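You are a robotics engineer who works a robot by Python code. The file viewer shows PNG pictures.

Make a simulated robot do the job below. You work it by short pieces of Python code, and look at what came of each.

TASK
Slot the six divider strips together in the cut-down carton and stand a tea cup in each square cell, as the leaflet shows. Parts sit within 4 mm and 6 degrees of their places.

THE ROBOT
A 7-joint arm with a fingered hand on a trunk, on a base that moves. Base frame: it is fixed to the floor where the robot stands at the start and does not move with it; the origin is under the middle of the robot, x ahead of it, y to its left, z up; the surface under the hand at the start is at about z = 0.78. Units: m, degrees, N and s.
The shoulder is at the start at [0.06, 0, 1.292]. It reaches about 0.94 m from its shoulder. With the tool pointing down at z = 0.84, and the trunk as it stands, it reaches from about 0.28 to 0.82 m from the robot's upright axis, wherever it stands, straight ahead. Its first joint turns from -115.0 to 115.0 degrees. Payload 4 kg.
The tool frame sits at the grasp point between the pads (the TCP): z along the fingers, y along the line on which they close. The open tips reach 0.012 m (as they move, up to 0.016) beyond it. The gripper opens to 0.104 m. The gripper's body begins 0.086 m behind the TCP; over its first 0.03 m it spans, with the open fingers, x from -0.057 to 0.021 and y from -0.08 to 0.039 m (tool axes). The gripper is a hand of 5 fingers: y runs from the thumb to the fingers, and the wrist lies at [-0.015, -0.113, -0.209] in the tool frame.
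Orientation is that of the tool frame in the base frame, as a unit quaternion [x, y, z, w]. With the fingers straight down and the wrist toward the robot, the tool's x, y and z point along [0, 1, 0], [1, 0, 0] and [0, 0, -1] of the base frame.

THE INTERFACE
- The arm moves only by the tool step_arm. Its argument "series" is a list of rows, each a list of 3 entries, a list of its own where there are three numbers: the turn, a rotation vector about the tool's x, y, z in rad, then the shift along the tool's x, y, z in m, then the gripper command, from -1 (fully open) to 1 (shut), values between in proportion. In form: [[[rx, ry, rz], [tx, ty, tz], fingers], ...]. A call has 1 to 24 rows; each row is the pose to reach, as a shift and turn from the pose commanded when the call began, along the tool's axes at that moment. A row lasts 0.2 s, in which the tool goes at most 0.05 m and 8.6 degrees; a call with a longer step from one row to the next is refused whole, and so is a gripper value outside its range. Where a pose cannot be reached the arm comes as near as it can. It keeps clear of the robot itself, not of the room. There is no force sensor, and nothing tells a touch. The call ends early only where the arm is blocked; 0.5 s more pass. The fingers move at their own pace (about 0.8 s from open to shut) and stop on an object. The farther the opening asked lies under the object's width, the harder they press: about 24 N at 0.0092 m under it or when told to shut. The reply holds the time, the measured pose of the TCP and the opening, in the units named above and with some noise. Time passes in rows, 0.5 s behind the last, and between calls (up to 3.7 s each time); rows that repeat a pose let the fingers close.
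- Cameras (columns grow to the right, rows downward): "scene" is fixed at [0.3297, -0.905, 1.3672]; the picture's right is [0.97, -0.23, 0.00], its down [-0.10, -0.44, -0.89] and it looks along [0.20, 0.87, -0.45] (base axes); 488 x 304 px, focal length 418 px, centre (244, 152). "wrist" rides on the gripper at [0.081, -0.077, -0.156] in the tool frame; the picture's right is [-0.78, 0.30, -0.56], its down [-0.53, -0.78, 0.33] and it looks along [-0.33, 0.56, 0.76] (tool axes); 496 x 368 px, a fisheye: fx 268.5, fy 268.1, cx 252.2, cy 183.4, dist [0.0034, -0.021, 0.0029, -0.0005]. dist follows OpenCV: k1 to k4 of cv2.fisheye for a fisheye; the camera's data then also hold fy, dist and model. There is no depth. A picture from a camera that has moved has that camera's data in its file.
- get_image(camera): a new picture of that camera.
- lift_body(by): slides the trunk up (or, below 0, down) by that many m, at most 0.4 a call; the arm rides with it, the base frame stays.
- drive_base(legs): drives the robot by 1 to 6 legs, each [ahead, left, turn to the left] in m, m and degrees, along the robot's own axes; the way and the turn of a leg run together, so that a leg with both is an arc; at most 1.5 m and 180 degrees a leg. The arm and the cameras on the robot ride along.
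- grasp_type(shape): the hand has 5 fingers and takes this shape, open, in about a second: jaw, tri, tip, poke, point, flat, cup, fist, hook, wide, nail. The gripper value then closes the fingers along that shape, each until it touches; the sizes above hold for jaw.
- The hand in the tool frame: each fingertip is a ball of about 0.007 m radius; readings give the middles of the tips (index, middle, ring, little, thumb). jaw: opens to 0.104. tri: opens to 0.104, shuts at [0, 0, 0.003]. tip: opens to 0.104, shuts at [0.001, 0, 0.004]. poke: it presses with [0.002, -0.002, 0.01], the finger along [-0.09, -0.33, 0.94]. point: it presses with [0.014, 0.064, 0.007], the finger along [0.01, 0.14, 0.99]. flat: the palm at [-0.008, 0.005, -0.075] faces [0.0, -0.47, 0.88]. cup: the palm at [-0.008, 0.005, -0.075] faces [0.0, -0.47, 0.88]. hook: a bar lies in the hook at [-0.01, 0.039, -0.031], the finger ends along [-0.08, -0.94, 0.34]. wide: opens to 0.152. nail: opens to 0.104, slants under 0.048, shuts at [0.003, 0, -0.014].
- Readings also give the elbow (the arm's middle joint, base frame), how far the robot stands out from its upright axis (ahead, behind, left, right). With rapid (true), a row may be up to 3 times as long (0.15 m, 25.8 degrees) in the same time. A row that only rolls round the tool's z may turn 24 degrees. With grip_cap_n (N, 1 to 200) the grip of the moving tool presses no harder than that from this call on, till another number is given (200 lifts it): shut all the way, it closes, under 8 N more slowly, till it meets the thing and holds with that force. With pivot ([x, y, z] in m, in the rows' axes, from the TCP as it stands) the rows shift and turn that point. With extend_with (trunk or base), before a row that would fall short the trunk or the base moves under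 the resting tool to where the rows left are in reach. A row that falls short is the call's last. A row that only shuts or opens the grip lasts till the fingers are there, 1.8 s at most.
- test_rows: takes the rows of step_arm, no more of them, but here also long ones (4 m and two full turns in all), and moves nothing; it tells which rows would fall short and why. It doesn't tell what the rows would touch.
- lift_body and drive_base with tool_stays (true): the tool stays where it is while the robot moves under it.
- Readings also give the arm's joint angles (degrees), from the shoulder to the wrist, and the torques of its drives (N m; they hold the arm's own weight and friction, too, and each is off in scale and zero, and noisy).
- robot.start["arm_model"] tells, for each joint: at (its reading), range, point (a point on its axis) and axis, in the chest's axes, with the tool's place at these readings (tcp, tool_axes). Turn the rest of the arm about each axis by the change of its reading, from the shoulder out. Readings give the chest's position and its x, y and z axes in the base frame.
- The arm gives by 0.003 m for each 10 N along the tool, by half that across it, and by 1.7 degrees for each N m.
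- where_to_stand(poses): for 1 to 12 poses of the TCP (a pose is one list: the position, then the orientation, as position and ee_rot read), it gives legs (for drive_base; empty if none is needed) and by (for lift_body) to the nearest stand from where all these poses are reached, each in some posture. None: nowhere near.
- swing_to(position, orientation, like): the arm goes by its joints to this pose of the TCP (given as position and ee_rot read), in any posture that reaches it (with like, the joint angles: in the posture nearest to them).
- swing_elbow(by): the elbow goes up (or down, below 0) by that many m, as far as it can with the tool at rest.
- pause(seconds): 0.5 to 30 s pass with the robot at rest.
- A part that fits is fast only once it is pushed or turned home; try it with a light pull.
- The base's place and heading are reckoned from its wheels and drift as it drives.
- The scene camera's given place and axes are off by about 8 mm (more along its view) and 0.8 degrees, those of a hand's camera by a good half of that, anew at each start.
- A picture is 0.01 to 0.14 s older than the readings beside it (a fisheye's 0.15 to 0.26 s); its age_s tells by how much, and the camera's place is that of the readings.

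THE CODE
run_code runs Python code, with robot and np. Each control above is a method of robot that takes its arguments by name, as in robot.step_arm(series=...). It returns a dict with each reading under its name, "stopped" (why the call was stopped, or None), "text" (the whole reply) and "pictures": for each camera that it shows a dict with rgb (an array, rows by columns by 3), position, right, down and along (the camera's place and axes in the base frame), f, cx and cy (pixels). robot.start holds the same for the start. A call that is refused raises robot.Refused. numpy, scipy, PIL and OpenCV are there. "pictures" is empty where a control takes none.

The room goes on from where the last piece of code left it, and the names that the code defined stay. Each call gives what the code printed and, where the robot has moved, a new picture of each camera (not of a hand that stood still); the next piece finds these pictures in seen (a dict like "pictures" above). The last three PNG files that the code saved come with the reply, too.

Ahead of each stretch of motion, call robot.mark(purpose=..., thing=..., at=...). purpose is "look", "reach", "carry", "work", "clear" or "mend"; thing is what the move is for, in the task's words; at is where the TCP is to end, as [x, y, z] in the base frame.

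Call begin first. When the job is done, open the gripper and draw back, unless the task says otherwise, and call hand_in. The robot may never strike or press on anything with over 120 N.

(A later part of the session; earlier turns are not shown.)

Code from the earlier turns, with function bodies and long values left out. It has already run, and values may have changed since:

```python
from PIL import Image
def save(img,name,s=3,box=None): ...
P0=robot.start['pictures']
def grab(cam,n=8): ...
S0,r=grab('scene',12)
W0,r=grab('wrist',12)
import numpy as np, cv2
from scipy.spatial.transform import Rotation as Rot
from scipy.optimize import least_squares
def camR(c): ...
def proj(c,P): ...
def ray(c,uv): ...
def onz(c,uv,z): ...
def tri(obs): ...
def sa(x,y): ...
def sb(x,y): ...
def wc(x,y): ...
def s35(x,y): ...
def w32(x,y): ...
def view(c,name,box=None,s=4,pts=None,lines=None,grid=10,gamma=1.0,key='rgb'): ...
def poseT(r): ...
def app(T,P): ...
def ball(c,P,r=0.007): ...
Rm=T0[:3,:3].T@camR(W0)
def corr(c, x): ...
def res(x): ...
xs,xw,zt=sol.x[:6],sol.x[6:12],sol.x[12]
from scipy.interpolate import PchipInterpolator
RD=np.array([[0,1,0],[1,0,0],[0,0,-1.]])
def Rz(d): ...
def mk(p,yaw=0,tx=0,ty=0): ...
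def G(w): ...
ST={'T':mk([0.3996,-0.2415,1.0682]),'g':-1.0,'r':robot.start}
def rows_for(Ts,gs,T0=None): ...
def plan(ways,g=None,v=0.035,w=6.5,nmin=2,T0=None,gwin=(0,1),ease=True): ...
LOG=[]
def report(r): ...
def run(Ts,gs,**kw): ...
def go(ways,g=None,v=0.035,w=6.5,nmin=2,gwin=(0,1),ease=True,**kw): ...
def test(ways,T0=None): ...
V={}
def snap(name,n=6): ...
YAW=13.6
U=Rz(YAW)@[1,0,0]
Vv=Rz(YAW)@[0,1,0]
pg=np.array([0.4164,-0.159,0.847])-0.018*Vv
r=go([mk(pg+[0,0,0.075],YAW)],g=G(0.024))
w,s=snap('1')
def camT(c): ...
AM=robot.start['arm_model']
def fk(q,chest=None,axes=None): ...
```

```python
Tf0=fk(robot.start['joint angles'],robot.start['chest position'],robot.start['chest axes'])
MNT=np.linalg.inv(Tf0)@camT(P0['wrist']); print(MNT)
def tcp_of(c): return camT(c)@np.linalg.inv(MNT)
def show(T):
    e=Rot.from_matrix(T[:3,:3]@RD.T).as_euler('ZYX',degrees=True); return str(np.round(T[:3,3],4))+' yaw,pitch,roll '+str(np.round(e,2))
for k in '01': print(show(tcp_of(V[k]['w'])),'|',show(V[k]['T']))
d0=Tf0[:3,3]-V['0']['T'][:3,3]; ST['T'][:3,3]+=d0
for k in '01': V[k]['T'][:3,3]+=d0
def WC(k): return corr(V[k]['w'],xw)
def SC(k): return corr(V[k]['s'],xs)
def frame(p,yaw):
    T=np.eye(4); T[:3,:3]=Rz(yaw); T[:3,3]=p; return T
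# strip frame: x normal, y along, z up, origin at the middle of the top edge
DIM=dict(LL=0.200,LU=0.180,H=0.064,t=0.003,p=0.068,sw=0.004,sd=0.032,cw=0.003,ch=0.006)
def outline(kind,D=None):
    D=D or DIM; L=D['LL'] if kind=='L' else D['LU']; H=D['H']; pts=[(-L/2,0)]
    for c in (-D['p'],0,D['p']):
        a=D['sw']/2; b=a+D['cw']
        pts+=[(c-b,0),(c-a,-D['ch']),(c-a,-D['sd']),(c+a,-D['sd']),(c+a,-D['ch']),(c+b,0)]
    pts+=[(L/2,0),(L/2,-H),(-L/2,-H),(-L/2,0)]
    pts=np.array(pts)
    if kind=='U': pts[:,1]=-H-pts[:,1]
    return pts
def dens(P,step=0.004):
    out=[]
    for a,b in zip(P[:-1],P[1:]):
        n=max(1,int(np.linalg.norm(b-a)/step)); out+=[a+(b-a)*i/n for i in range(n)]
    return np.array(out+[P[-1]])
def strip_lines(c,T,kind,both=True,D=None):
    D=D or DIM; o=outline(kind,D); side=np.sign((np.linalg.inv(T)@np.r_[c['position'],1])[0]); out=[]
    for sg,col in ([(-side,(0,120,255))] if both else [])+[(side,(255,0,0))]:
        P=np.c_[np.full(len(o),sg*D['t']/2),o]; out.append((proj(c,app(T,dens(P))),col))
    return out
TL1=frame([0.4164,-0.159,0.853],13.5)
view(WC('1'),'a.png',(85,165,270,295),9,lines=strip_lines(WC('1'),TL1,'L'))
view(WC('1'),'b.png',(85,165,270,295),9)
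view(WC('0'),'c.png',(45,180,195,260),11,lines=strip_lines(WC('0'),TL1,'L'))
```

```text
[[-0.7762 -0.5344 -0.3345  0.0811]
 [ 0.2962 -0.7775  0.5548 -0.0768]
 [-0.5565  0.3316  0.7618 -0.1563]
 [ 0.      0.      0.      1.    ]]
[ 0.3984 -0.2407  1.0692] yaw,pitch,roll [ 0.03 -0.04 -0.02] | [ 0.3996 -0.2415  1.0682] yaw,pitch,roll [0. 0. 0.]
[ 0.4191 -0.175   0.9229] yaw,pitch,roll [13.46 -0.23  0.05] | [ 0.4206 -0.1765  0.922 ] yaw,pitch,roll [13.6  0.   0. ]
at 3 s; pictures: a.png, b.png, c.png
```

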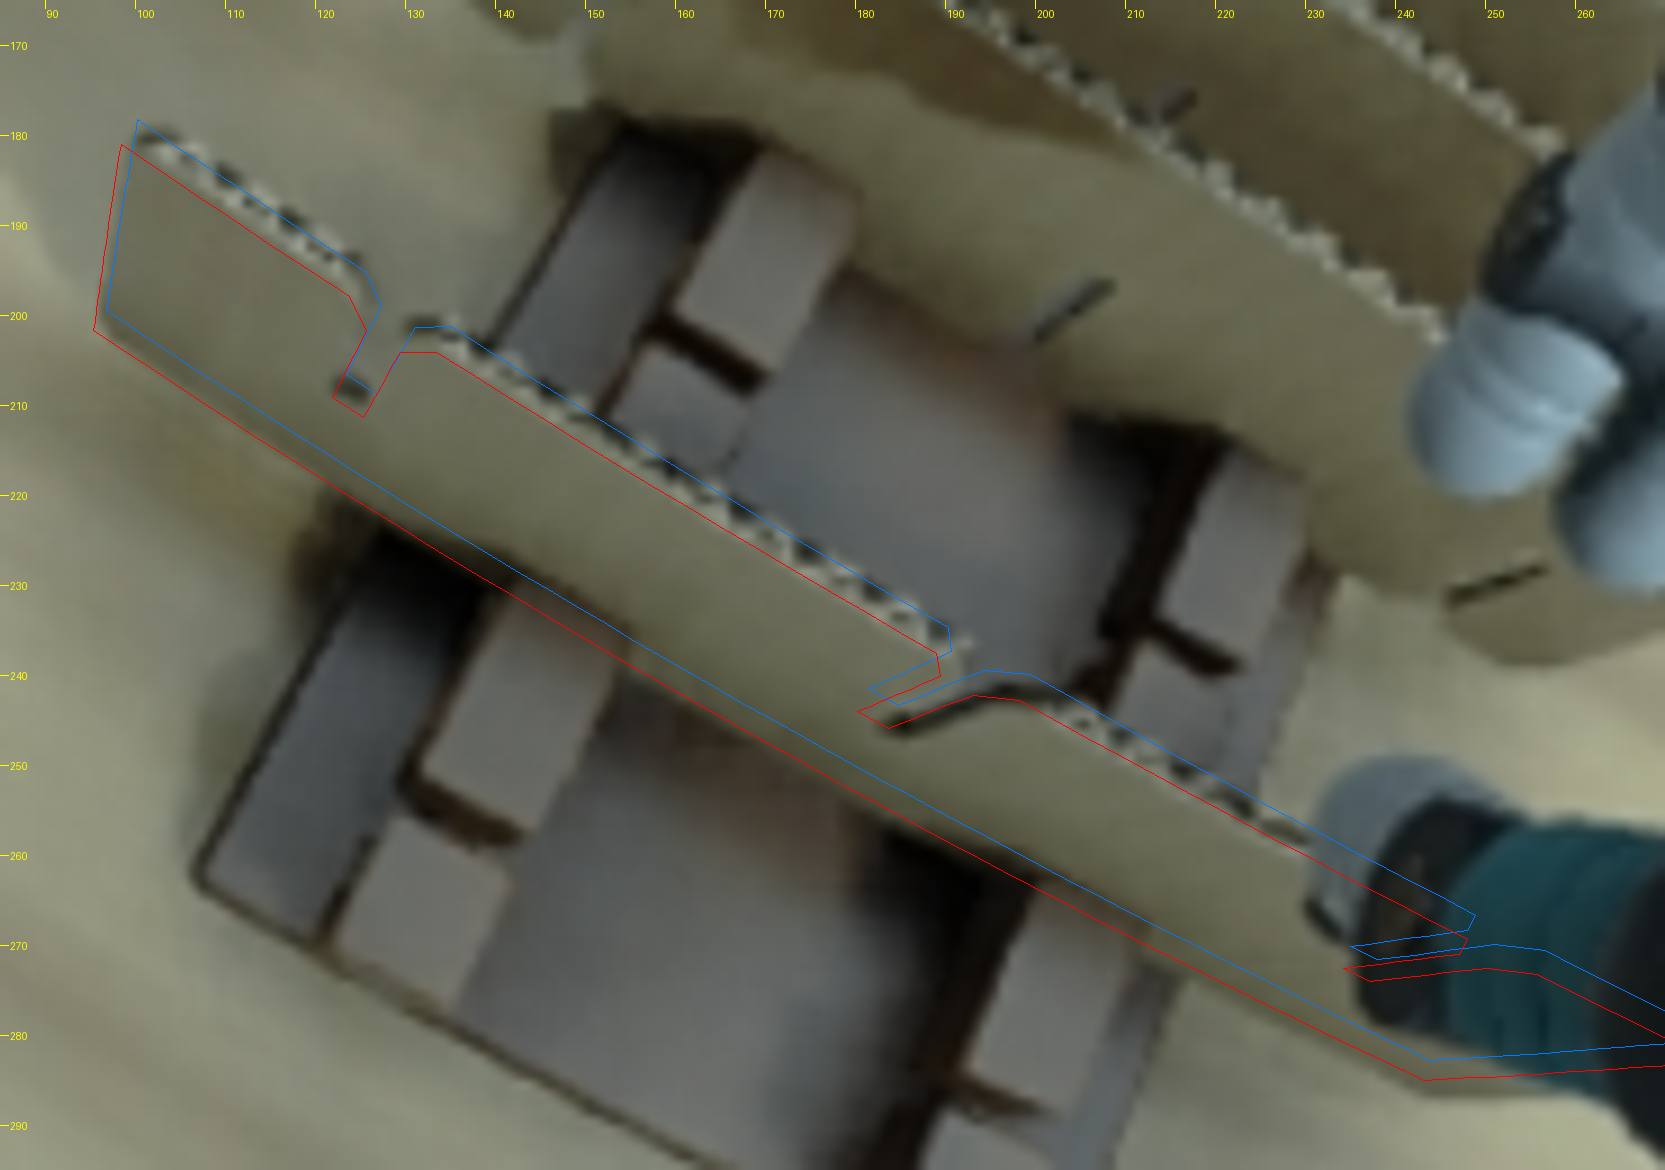

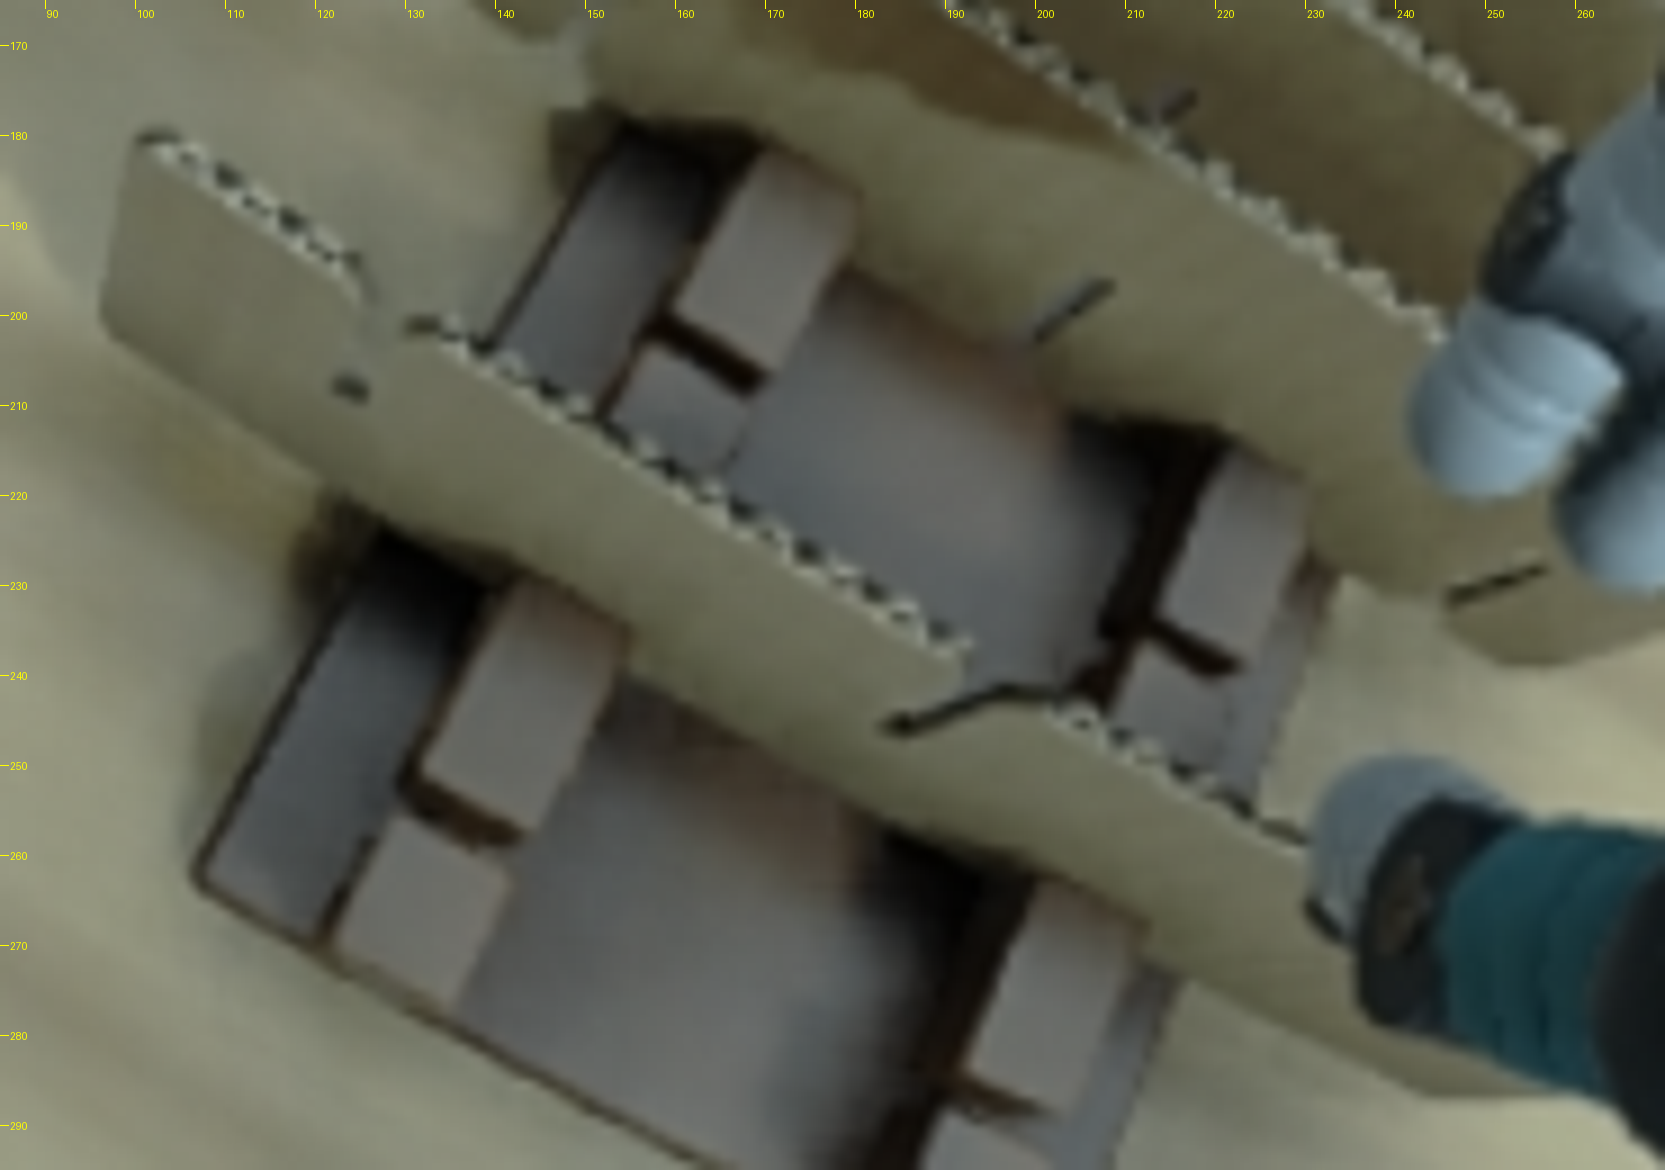

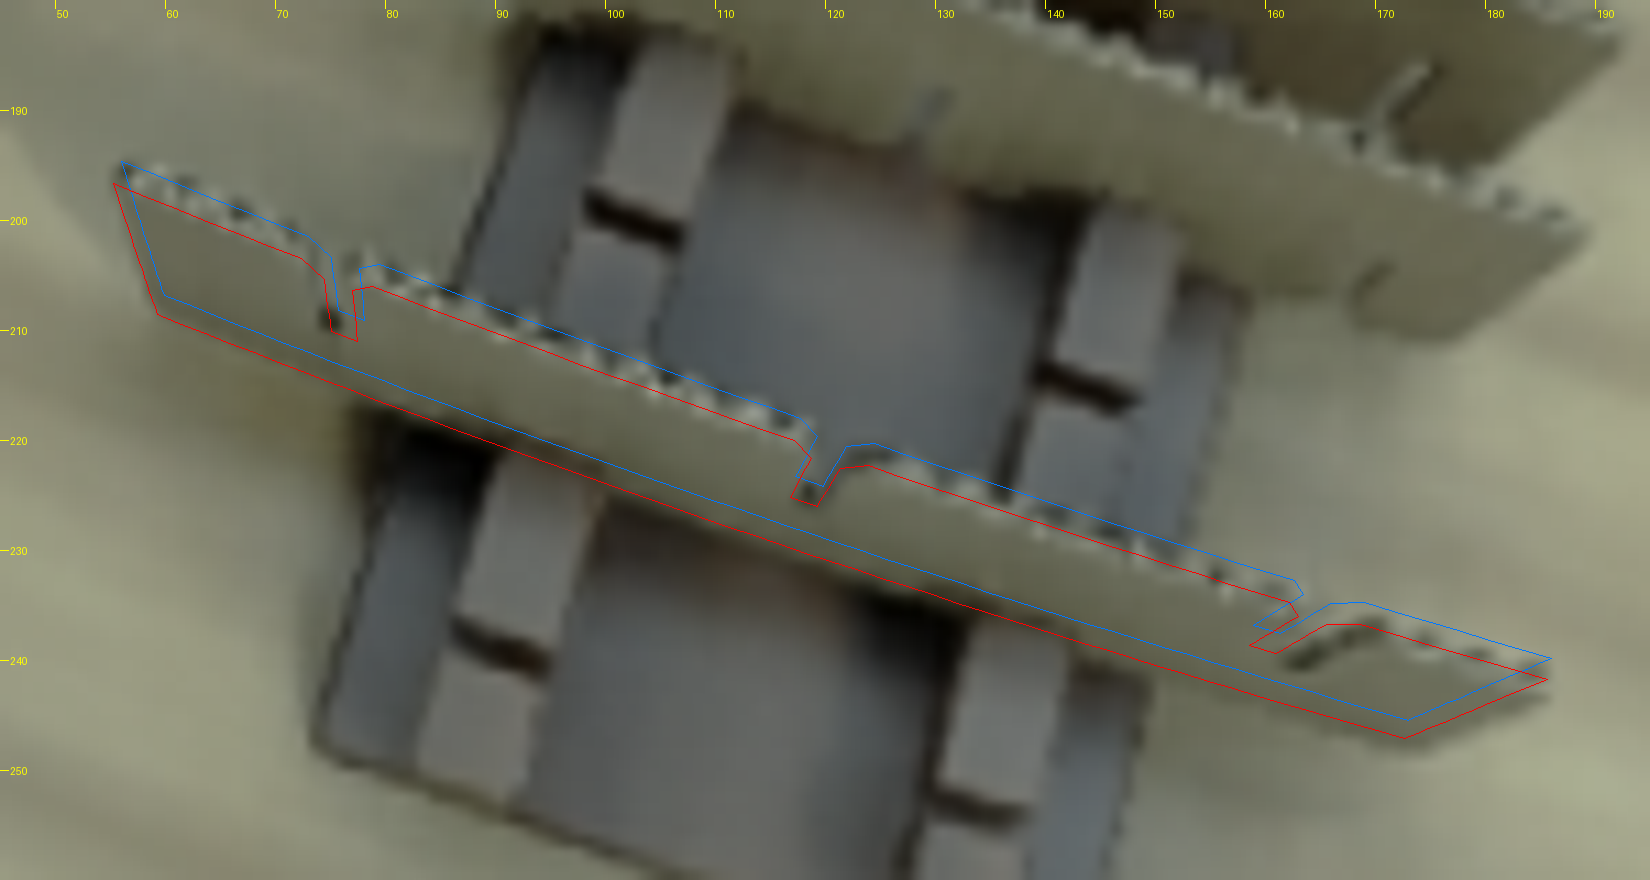

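```python
from scipy.ndimage import map_coordinates, gaussian_filter1d
def samp(c,uv):
    im=c['f32']; return np.stack([map_coordinates(im[:,:,k],[uv[...,1]-0.5,uv[...,0]-0.5],order=3 if False else 1,mode='nearest') for k in range(3)],-1)
def edge_find(c,A,B,n=4,search=3.0,mode='step',minq=2.0):
    out=[]; A=np.array(A,float); B=np.array(B,float)
    o=np.arange(-search-1.5,search+1.51,0.125)
    for i in range(n):
        tt=np.linspace(i/n,(i+1)/n,25); uv=proj(c,A+(B-A)*tt[:,None])
        if uv[:,0].min()<3 or uv[:,1].min()<3 or uv[:,0].max()>c['f32'].shape[1]-3 or uv[:,1].max()>c['f32'].shape[0]-3: continue
        d=np.gradient(uv,axis=0); d/=np.linalg.norm(d,axis=1)[:,None]; nn=np.c_[-d[:,1],d[:,0]]
        I=samp(c,uv[:,None,:]+o[None,:,None]*nn[:,None,:]); m=I.mean(0)
        if mode=='step': sc=np.linalg.norm(gaussian_filter1d(m,4,axis=0,order=1),axis=1)*8
        elif mode=='dark': sc=gaussian_filter1d(m.mean(1),6,order=2)*64
        elif mode=='bright': sc=-gaussian_filter1d(m.mean(1),6,order=2)*64
        elif mode=='tex':
            g=I.mean(2); sc=gaussian_filter1d(np.sqrt(((g-gaussian_filter1d(g,3,axis=0))**2).mean(0)),6)
        ok=np.abs(o)<=search; j=np.argmax(np.where(ok,sc,-1e9))
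        if sc[j]<minq or abs(o[j])>search-0.1: continue
        out.append((uv[12]+o[j]*nn[12],tt[12],sc[j]))
    return out
def line_res(c,A,B,uv):
    # distance in px from uv to the image of the line AB
    p=np.array(c['position']); nrm=np.cross(A-p,B-p); nrm/=np.linalg.norm(nrm); return float(ray(c,uv)@nrm)*c['f']
def Tof(x,T):
    D=np.eye(4); D[:3,:3]=Rot.from_rotvec(x[3:6]).as_matrix(); D[:3,3]=x[:3]; return T@D
def showf(T):
    e=Rot.from_matrix(T[:3,:3]).as_euler('ZYX',degrees=True); return str(np.round(T[:3,3],4))+' yaw, lean(about y), slope(about x) '+str(np.round(e,2))
obsP=[('0',(74.8,209),1),('0',(118.3,224.7),0),('0',(162.7,240),-1),('1',(123.8,208),1),('1',(184.7,245.6),0)]
T=frame([0.4164,-0.159,0.853],13.1); eo=[]
for k,segs in [('0',[(0.095,0.076),(0.063,0.008),(-0.008,-0.063),(-0.076,-0.095)]),('1',[(0.095,0.076),(0.063,0.008),(-0.008,-0.04)])]:
    for a,b in segs:
        for uv,_,q in edge_find(WC(k),*app(T,[[0,a,0],[0,b,0]]),n=max(1,int(abs(a-b)/0.018)),mode='tex'): eo.append((k,uv))
def res(x):
    T2=Tof(x,T); r=[]
    for k,uv,i in obsP: r+=list((proj(WC(k),app(T2,[0,i*x[6],-x[7]]))[0]-uv)/0.5)
    for k,uv in eo: r.append(line_res(WC(k),*app(T2,[[0,-.1,0],[0,.1,0]]),uv)/0.5)
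    return np.r_[r,x[3]/0.003,x[4]/0.02,(x[7]-0.032)/0.003]
sol=least_squares(res,np.r_[np.zeros(6),0.07,0.032],loss='soft_l1'); TL1=Tof(sol.x,T); print(showf(TL1),sol.x[6:],np.round(sol.fun,1))
DIM['p']=0.070
view(SC('1'),'a.png',(165,175,280,270),12,lines=strip_lines(SC('1'),TL1,'L'))
```

```text
[ 0.4149 -0.1603  0.8605] yaw, lean(about y), slope(about x) [12.8   0.89 -0.01] [0.0702 0.0328] [ 1.2  0.1  1.4  1.5 -0.3 -0.  -0.5 -0.6  0.  -0.8  0.4  0.7  0.1  0.2  1.2  0.3 -0.5 -0.1 -0.4  0.5 -0.3 -0.6 -0.  -0.   0.8  0.3]
at 3 s; pictures: a.png
```

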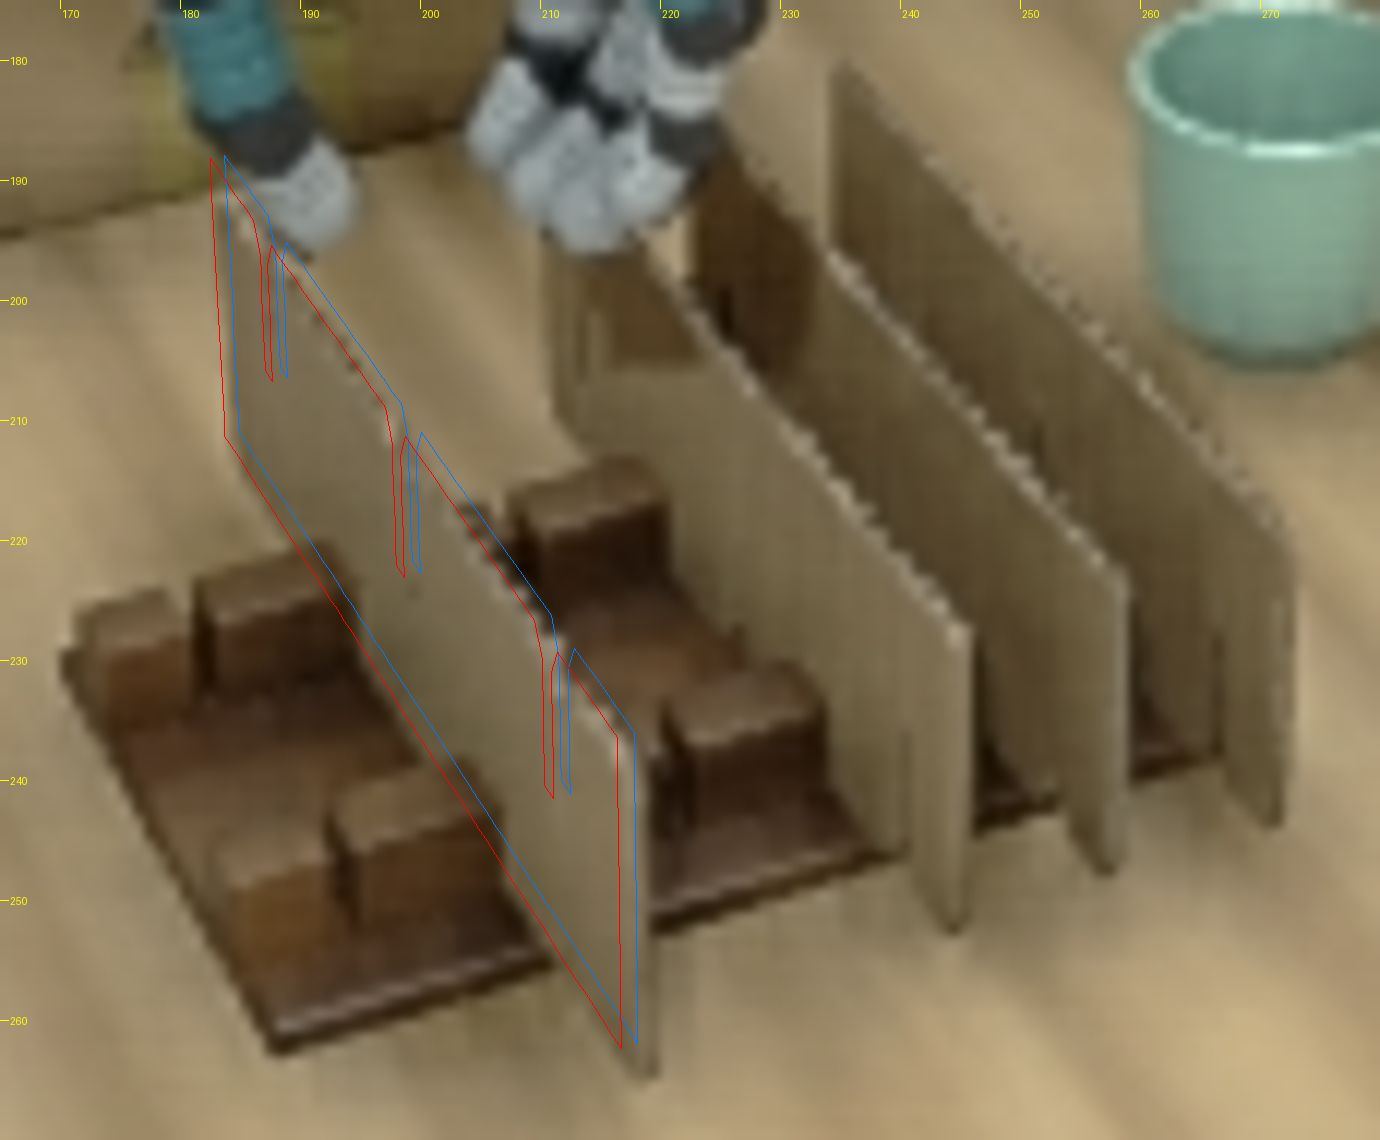

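```python
s=SC('0')
def plane_hit(c,uv,p0,n):
    d=ray(c,uv); p=np.array(c['position']); return p+d*((p0-p)@n)/(d@n)
BR=onz(s,s35(1160,755),zt); BLd=onz(s,s35(975,590),zt); e1=(BR-BLd)/np.linalg.norm(BR-BLd); print(BR,BLd,e1)
TR=plane_hit(s,s35(1383,367),BR,e1); e2=(TR-BR)/np.linalg.norm(TR-BR); n1=np.cross(e1,e2); TLf=plane_hit(s,s35(1038,217),BR,n1); print(TR,TLf,np.linalg.norm(TR-BR),np.linalg.norm(TR-TLf),e2)
def ortho(c,o,a,b,wa,wb,res=0.001):
    xs_=np.arange(0,wa,res); ys_=np.arange(0,wb,res); X,Y=np.meshgrid(xs_,ys_)
    P=o+X[...,None]*a+Y[...,None]*b; uv=proj(c,P.reshape(-1,3)).reshape(X.shape+(2,))
    return cv2.remap(c['f32'].astype(np.float32),(uv[...,0]-0.5).astype(np.float32),(uv[...,1]-0.5).astype(np.float32),cv2.INTER_CUBIC)
o1=TR-e1*0.42
ims=[ortho(c,o1,e1,-e2,0.43,0.30,0.0008) for c in (SC('0'),WC('0'),WC('1'))]
Image.fromarray(np.clip(np.hstack(ims),0,255).astype(np.uint8)).save('a.png')
```

```text
[ 0.7358 -0.1436  0.7827] [0.6852 0.1127 0.7827] [ 0.1934 -0.9811  0.    ]
[ 0.8769 -0.1158  1.0437] [0.7942 0.3031 1.0436] 0.298027141593465 0.42693715489609324 [0.4734 0.0933 0.8759]
at 3 s; pictures: a.png
```

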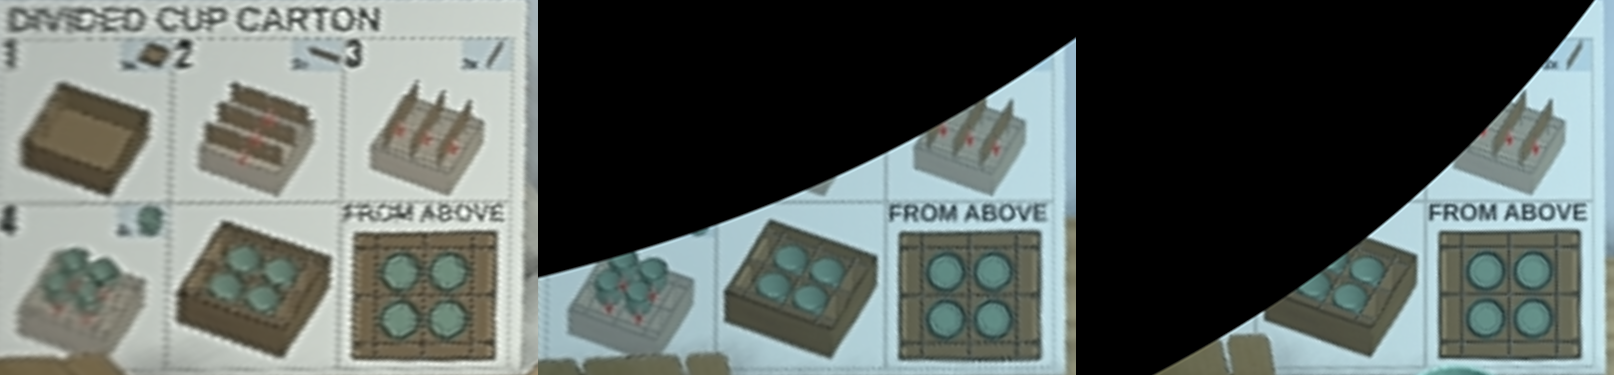

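```python
im=ortho(WC('1'),o1+e1*0.28-e2*0.175,e1,-e2,0.135,0.12,0.00012)
Image.fromarray(np.clip((im-40)*1.7,0,255).astype(np.uint8)).save('a.png')
im=ortho(WC('0'),o1+e1*0.14-e2*0.17,e1,-e2,0.14,0.125,0.00012)
Image.fromarray(np.clip((im-40)*1.7,0,255).astype(np.uint8)).save('b.png')
view(WC('1'),'c.png',(110,0,185,50),16)
```

```text
at 3 s; pictures: a.png, b.png, c.png
```

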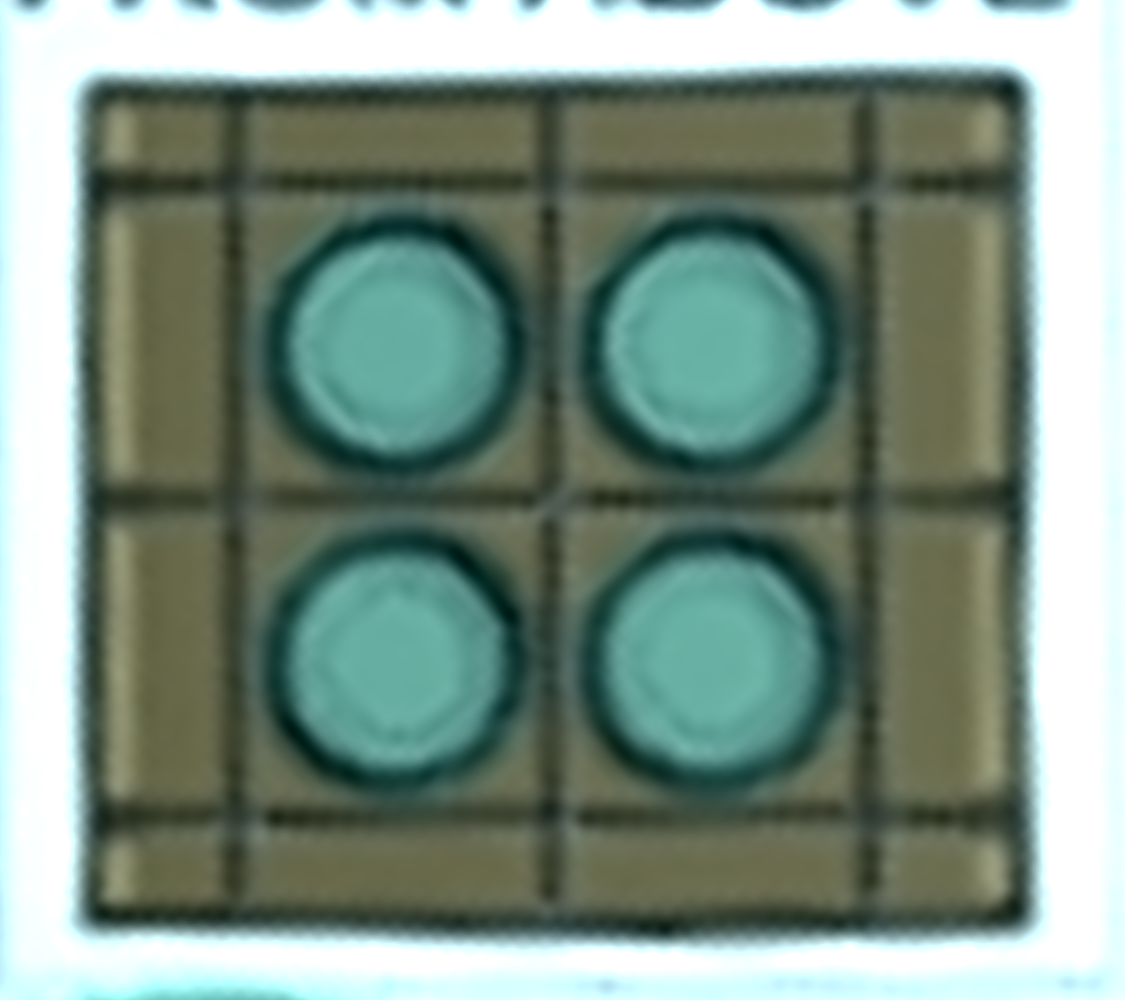

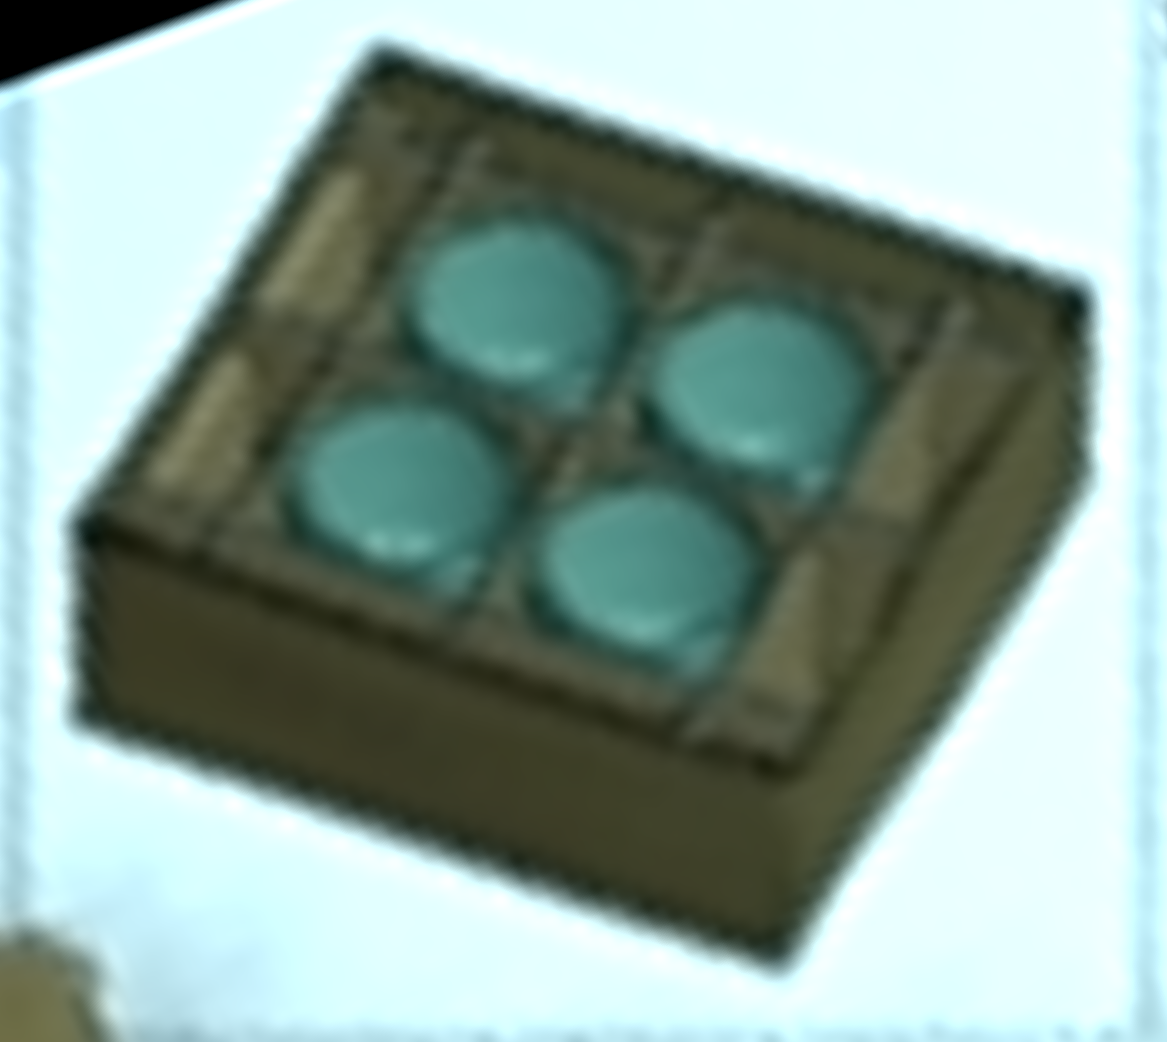

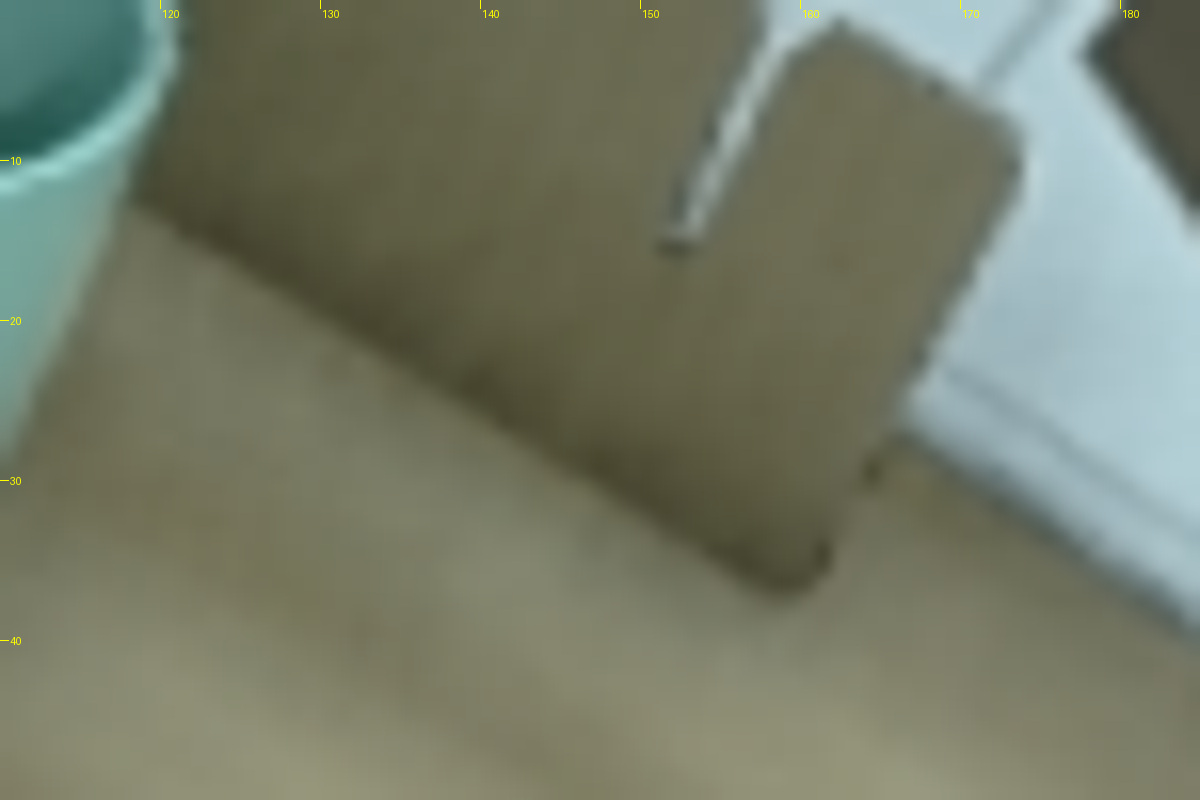

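```python
TL2,e=tri([(SC('0'),np.array(s35(1675,467))),(WC('0'),np.array(w32(1072,105))),(WC('1'),np.array(w32(1390,222)))]); print(TL2,e)
TR2=onz(WC('0'),w32(1345,385),TL2[2]); print(TR2,onz(WC('1'),w32(1562,565),TL2[2]))
f1=(TR2-TL2)/np.linalg.norm(TR2-TL2); hz=np.cross([0,0,1],f1); f2=hz*np.hypot(e2[0],e2[1])+np.array([0,0,e2[2]]); print(f1,f2)
LM=[]
def add_plane(ref,o,a,b,wa,wb,nmax=40,res=0.001,mind=14):
    im=ortho(ref,o,a,b,wa,wb,res); g=im.mean(2).astype(np.float32); m=cv2.erode((g>3).astype(np.uint8),np.ones((31,31),np.uint8))
    pts=cv2.goodFeaturesToTrack(cv2.GaussianBlur(g,(0,0),1.2),nmax,0.03,mind,mask=m,blockSize=9)
    return [o+p[0][0]*res*a+p[0][1]*res*b for p in pts]
def getcam(key): return WC(key[1:]) if key[0]=='w' else SC(key[1:])
def new_lm(key,Ps,a,b,h=0.014):
    c=getcam(key)
    for P in Ps: LM.append(dict(P=np.array(P),a=a,b=b,ref=key,h=h,obs={key:proj(c,P)[0]}))
new_lm('w0',add_plane(WC('0'),o1-e2*0.01,e1,-e2,0.41,0.265,40),e1,-e2)
new_lm('s0',add_plane(SC('0'),o1-e2*0.005,e1,-e2,0.41,0.16,30,mind=22),e1,-e2,0.02)
new_lm('w1',add_plane(WC('1'),TL2+f1*0.005-f2*0.005,f1,-f2,0.40,0.2,30,mind=22),f1,-f2,0.02)
ex,ey=np.array([1.,0,0]),np.array([0,1.,0])
zc=0.80
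new_lm('w0',[onz(WC('0'),uv,zc) for uv in [(249,217),(253,165),(243,279)]],ex,ey,0.018)
cw0=np.array([0.3166,0.036,zt]); 
new_lm('w1',[plane_hit(WC('1'),uv,cw0,Vv) for uv in [(33,113),(44,102),(55,93)]],U,np.array([0,0,1.]),0.014)
def match(l,key,sr=0.008,thr=0.85):
    c=getcam(key); cr=getcam(l['ref']); P=plane_hit(cr,l['obs'][l['ref']],l['P'],np.cross(l['a'],l['b'])); a,b,h=l['a'],l['b'],l['h']; res=0.0007
    uv=proj(c,[P+sa_*a*h+sb_*b*h for sa_ in(-1,1) for sb_ in(-1,1)]); Hh,Ww=c['f32'].shape[:2]
    if uv.min()<3 or uv[:,0].max()>Ww-3 or uv[:,1].max()>Hh-3: return None
    if (P-c['position'])@c['along']<0.02: return None
    n=int(h/res); m=int(sr/res)
    A=ortho(cr,P-n*res*(a+b),a,b,(2*n+.5)*res,(2*n+.5)*res,res).mean(2); B=ortho(c,P-(n+m)*res*(a+b),a,b,(2*(n+m)+.5)*res,(2*(n+m)+.5)*res,res).mean(2)
    A=cv2.GaussianBlur(A,(0,0),1.5); B=cv2.GaussianBlur(B,(0,0),1.5)
    C=cv2.matchTemplate(B,A,cv2.TM_CCOEFF_NORMED); j,i=np.unravel_index(C.argmax(),C.shape)
    if C[j,i]<thr or min(i,j)==0 or j==C.shape[0]-1 or i==C.shape[1]-1: return None
    Hs=np.array([[C[j,i+1]-2*C[j,i]+C[j,i-1],(C[j+1,i+1]-C[j+1,i-1]-C[j-1,i+1]+C[j-1,i-1])/4],[0,C[j+1,i]-2*C[j,i]+C[j-1,i]]]); Hs[1,0]=Hs[0,1]
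    ev=np.linalg.eigvalsh(-Hs)
    if ev[0]<0.1*ev[1]: return None
    d=-np.linalg.solve(Hs,[(C[j,i+1]-C[j,i-1])/2,(C[j+1,i]-C[j-1,i])/2])
    if np.abs(d).max()>1.5: return None
    return proj(c,P+(i-m+d[0])*res*a+(j-m+d[1])*res*b)[0]
def match_all(keys,**kw):
    for key in keys:
        cnt=0
        for l in LM:
            if key==l['ref'] or l.get('manual'): continue
            uv=match(l,key,**kw)
            if uv is not None: l['obs'][key]=uv; cnt+=1
            else: l['obs'].pop(key,None)
        print(key,cnt,end='; ')
    print()
match_all(['s0','w0','w1'],sr=0.014)
view(WC('1'),'a.png',None,3,pts=[l['obs']['w1'] for l in LM if 'w1' in l['obs'] and len(l['obs'])>1],grid=0)
view(SC('0'),'b.png',None,3,pts=[l['obs']['s0'] for l in LM if 's0' in l['obs'] and len(l['obs'])>1],grid=0)
view(WC('1'),'c.png',(215,175,325,295),10,lines=[ball(WC('1'),p) for p in app(tcp_of(V['1']['w']),V['1']['r']['fingertips'])])
```

```text
[ 0.9439 -0.2976  1.0435] [array([0. , 0.3]), array([-0.2,  0.1]), array([ 0.3, -0.3])]
[ 1.0351 -0.704   1.0435] [ 1.0156 -0.6865  1.0435]
[ 0.219  -0.9757  0.    ] [0.4708 0.1057 0.8759]
s0 38; w0 32; w1 20;
at 3 s; pictures: a.png, b.png, c.png
```

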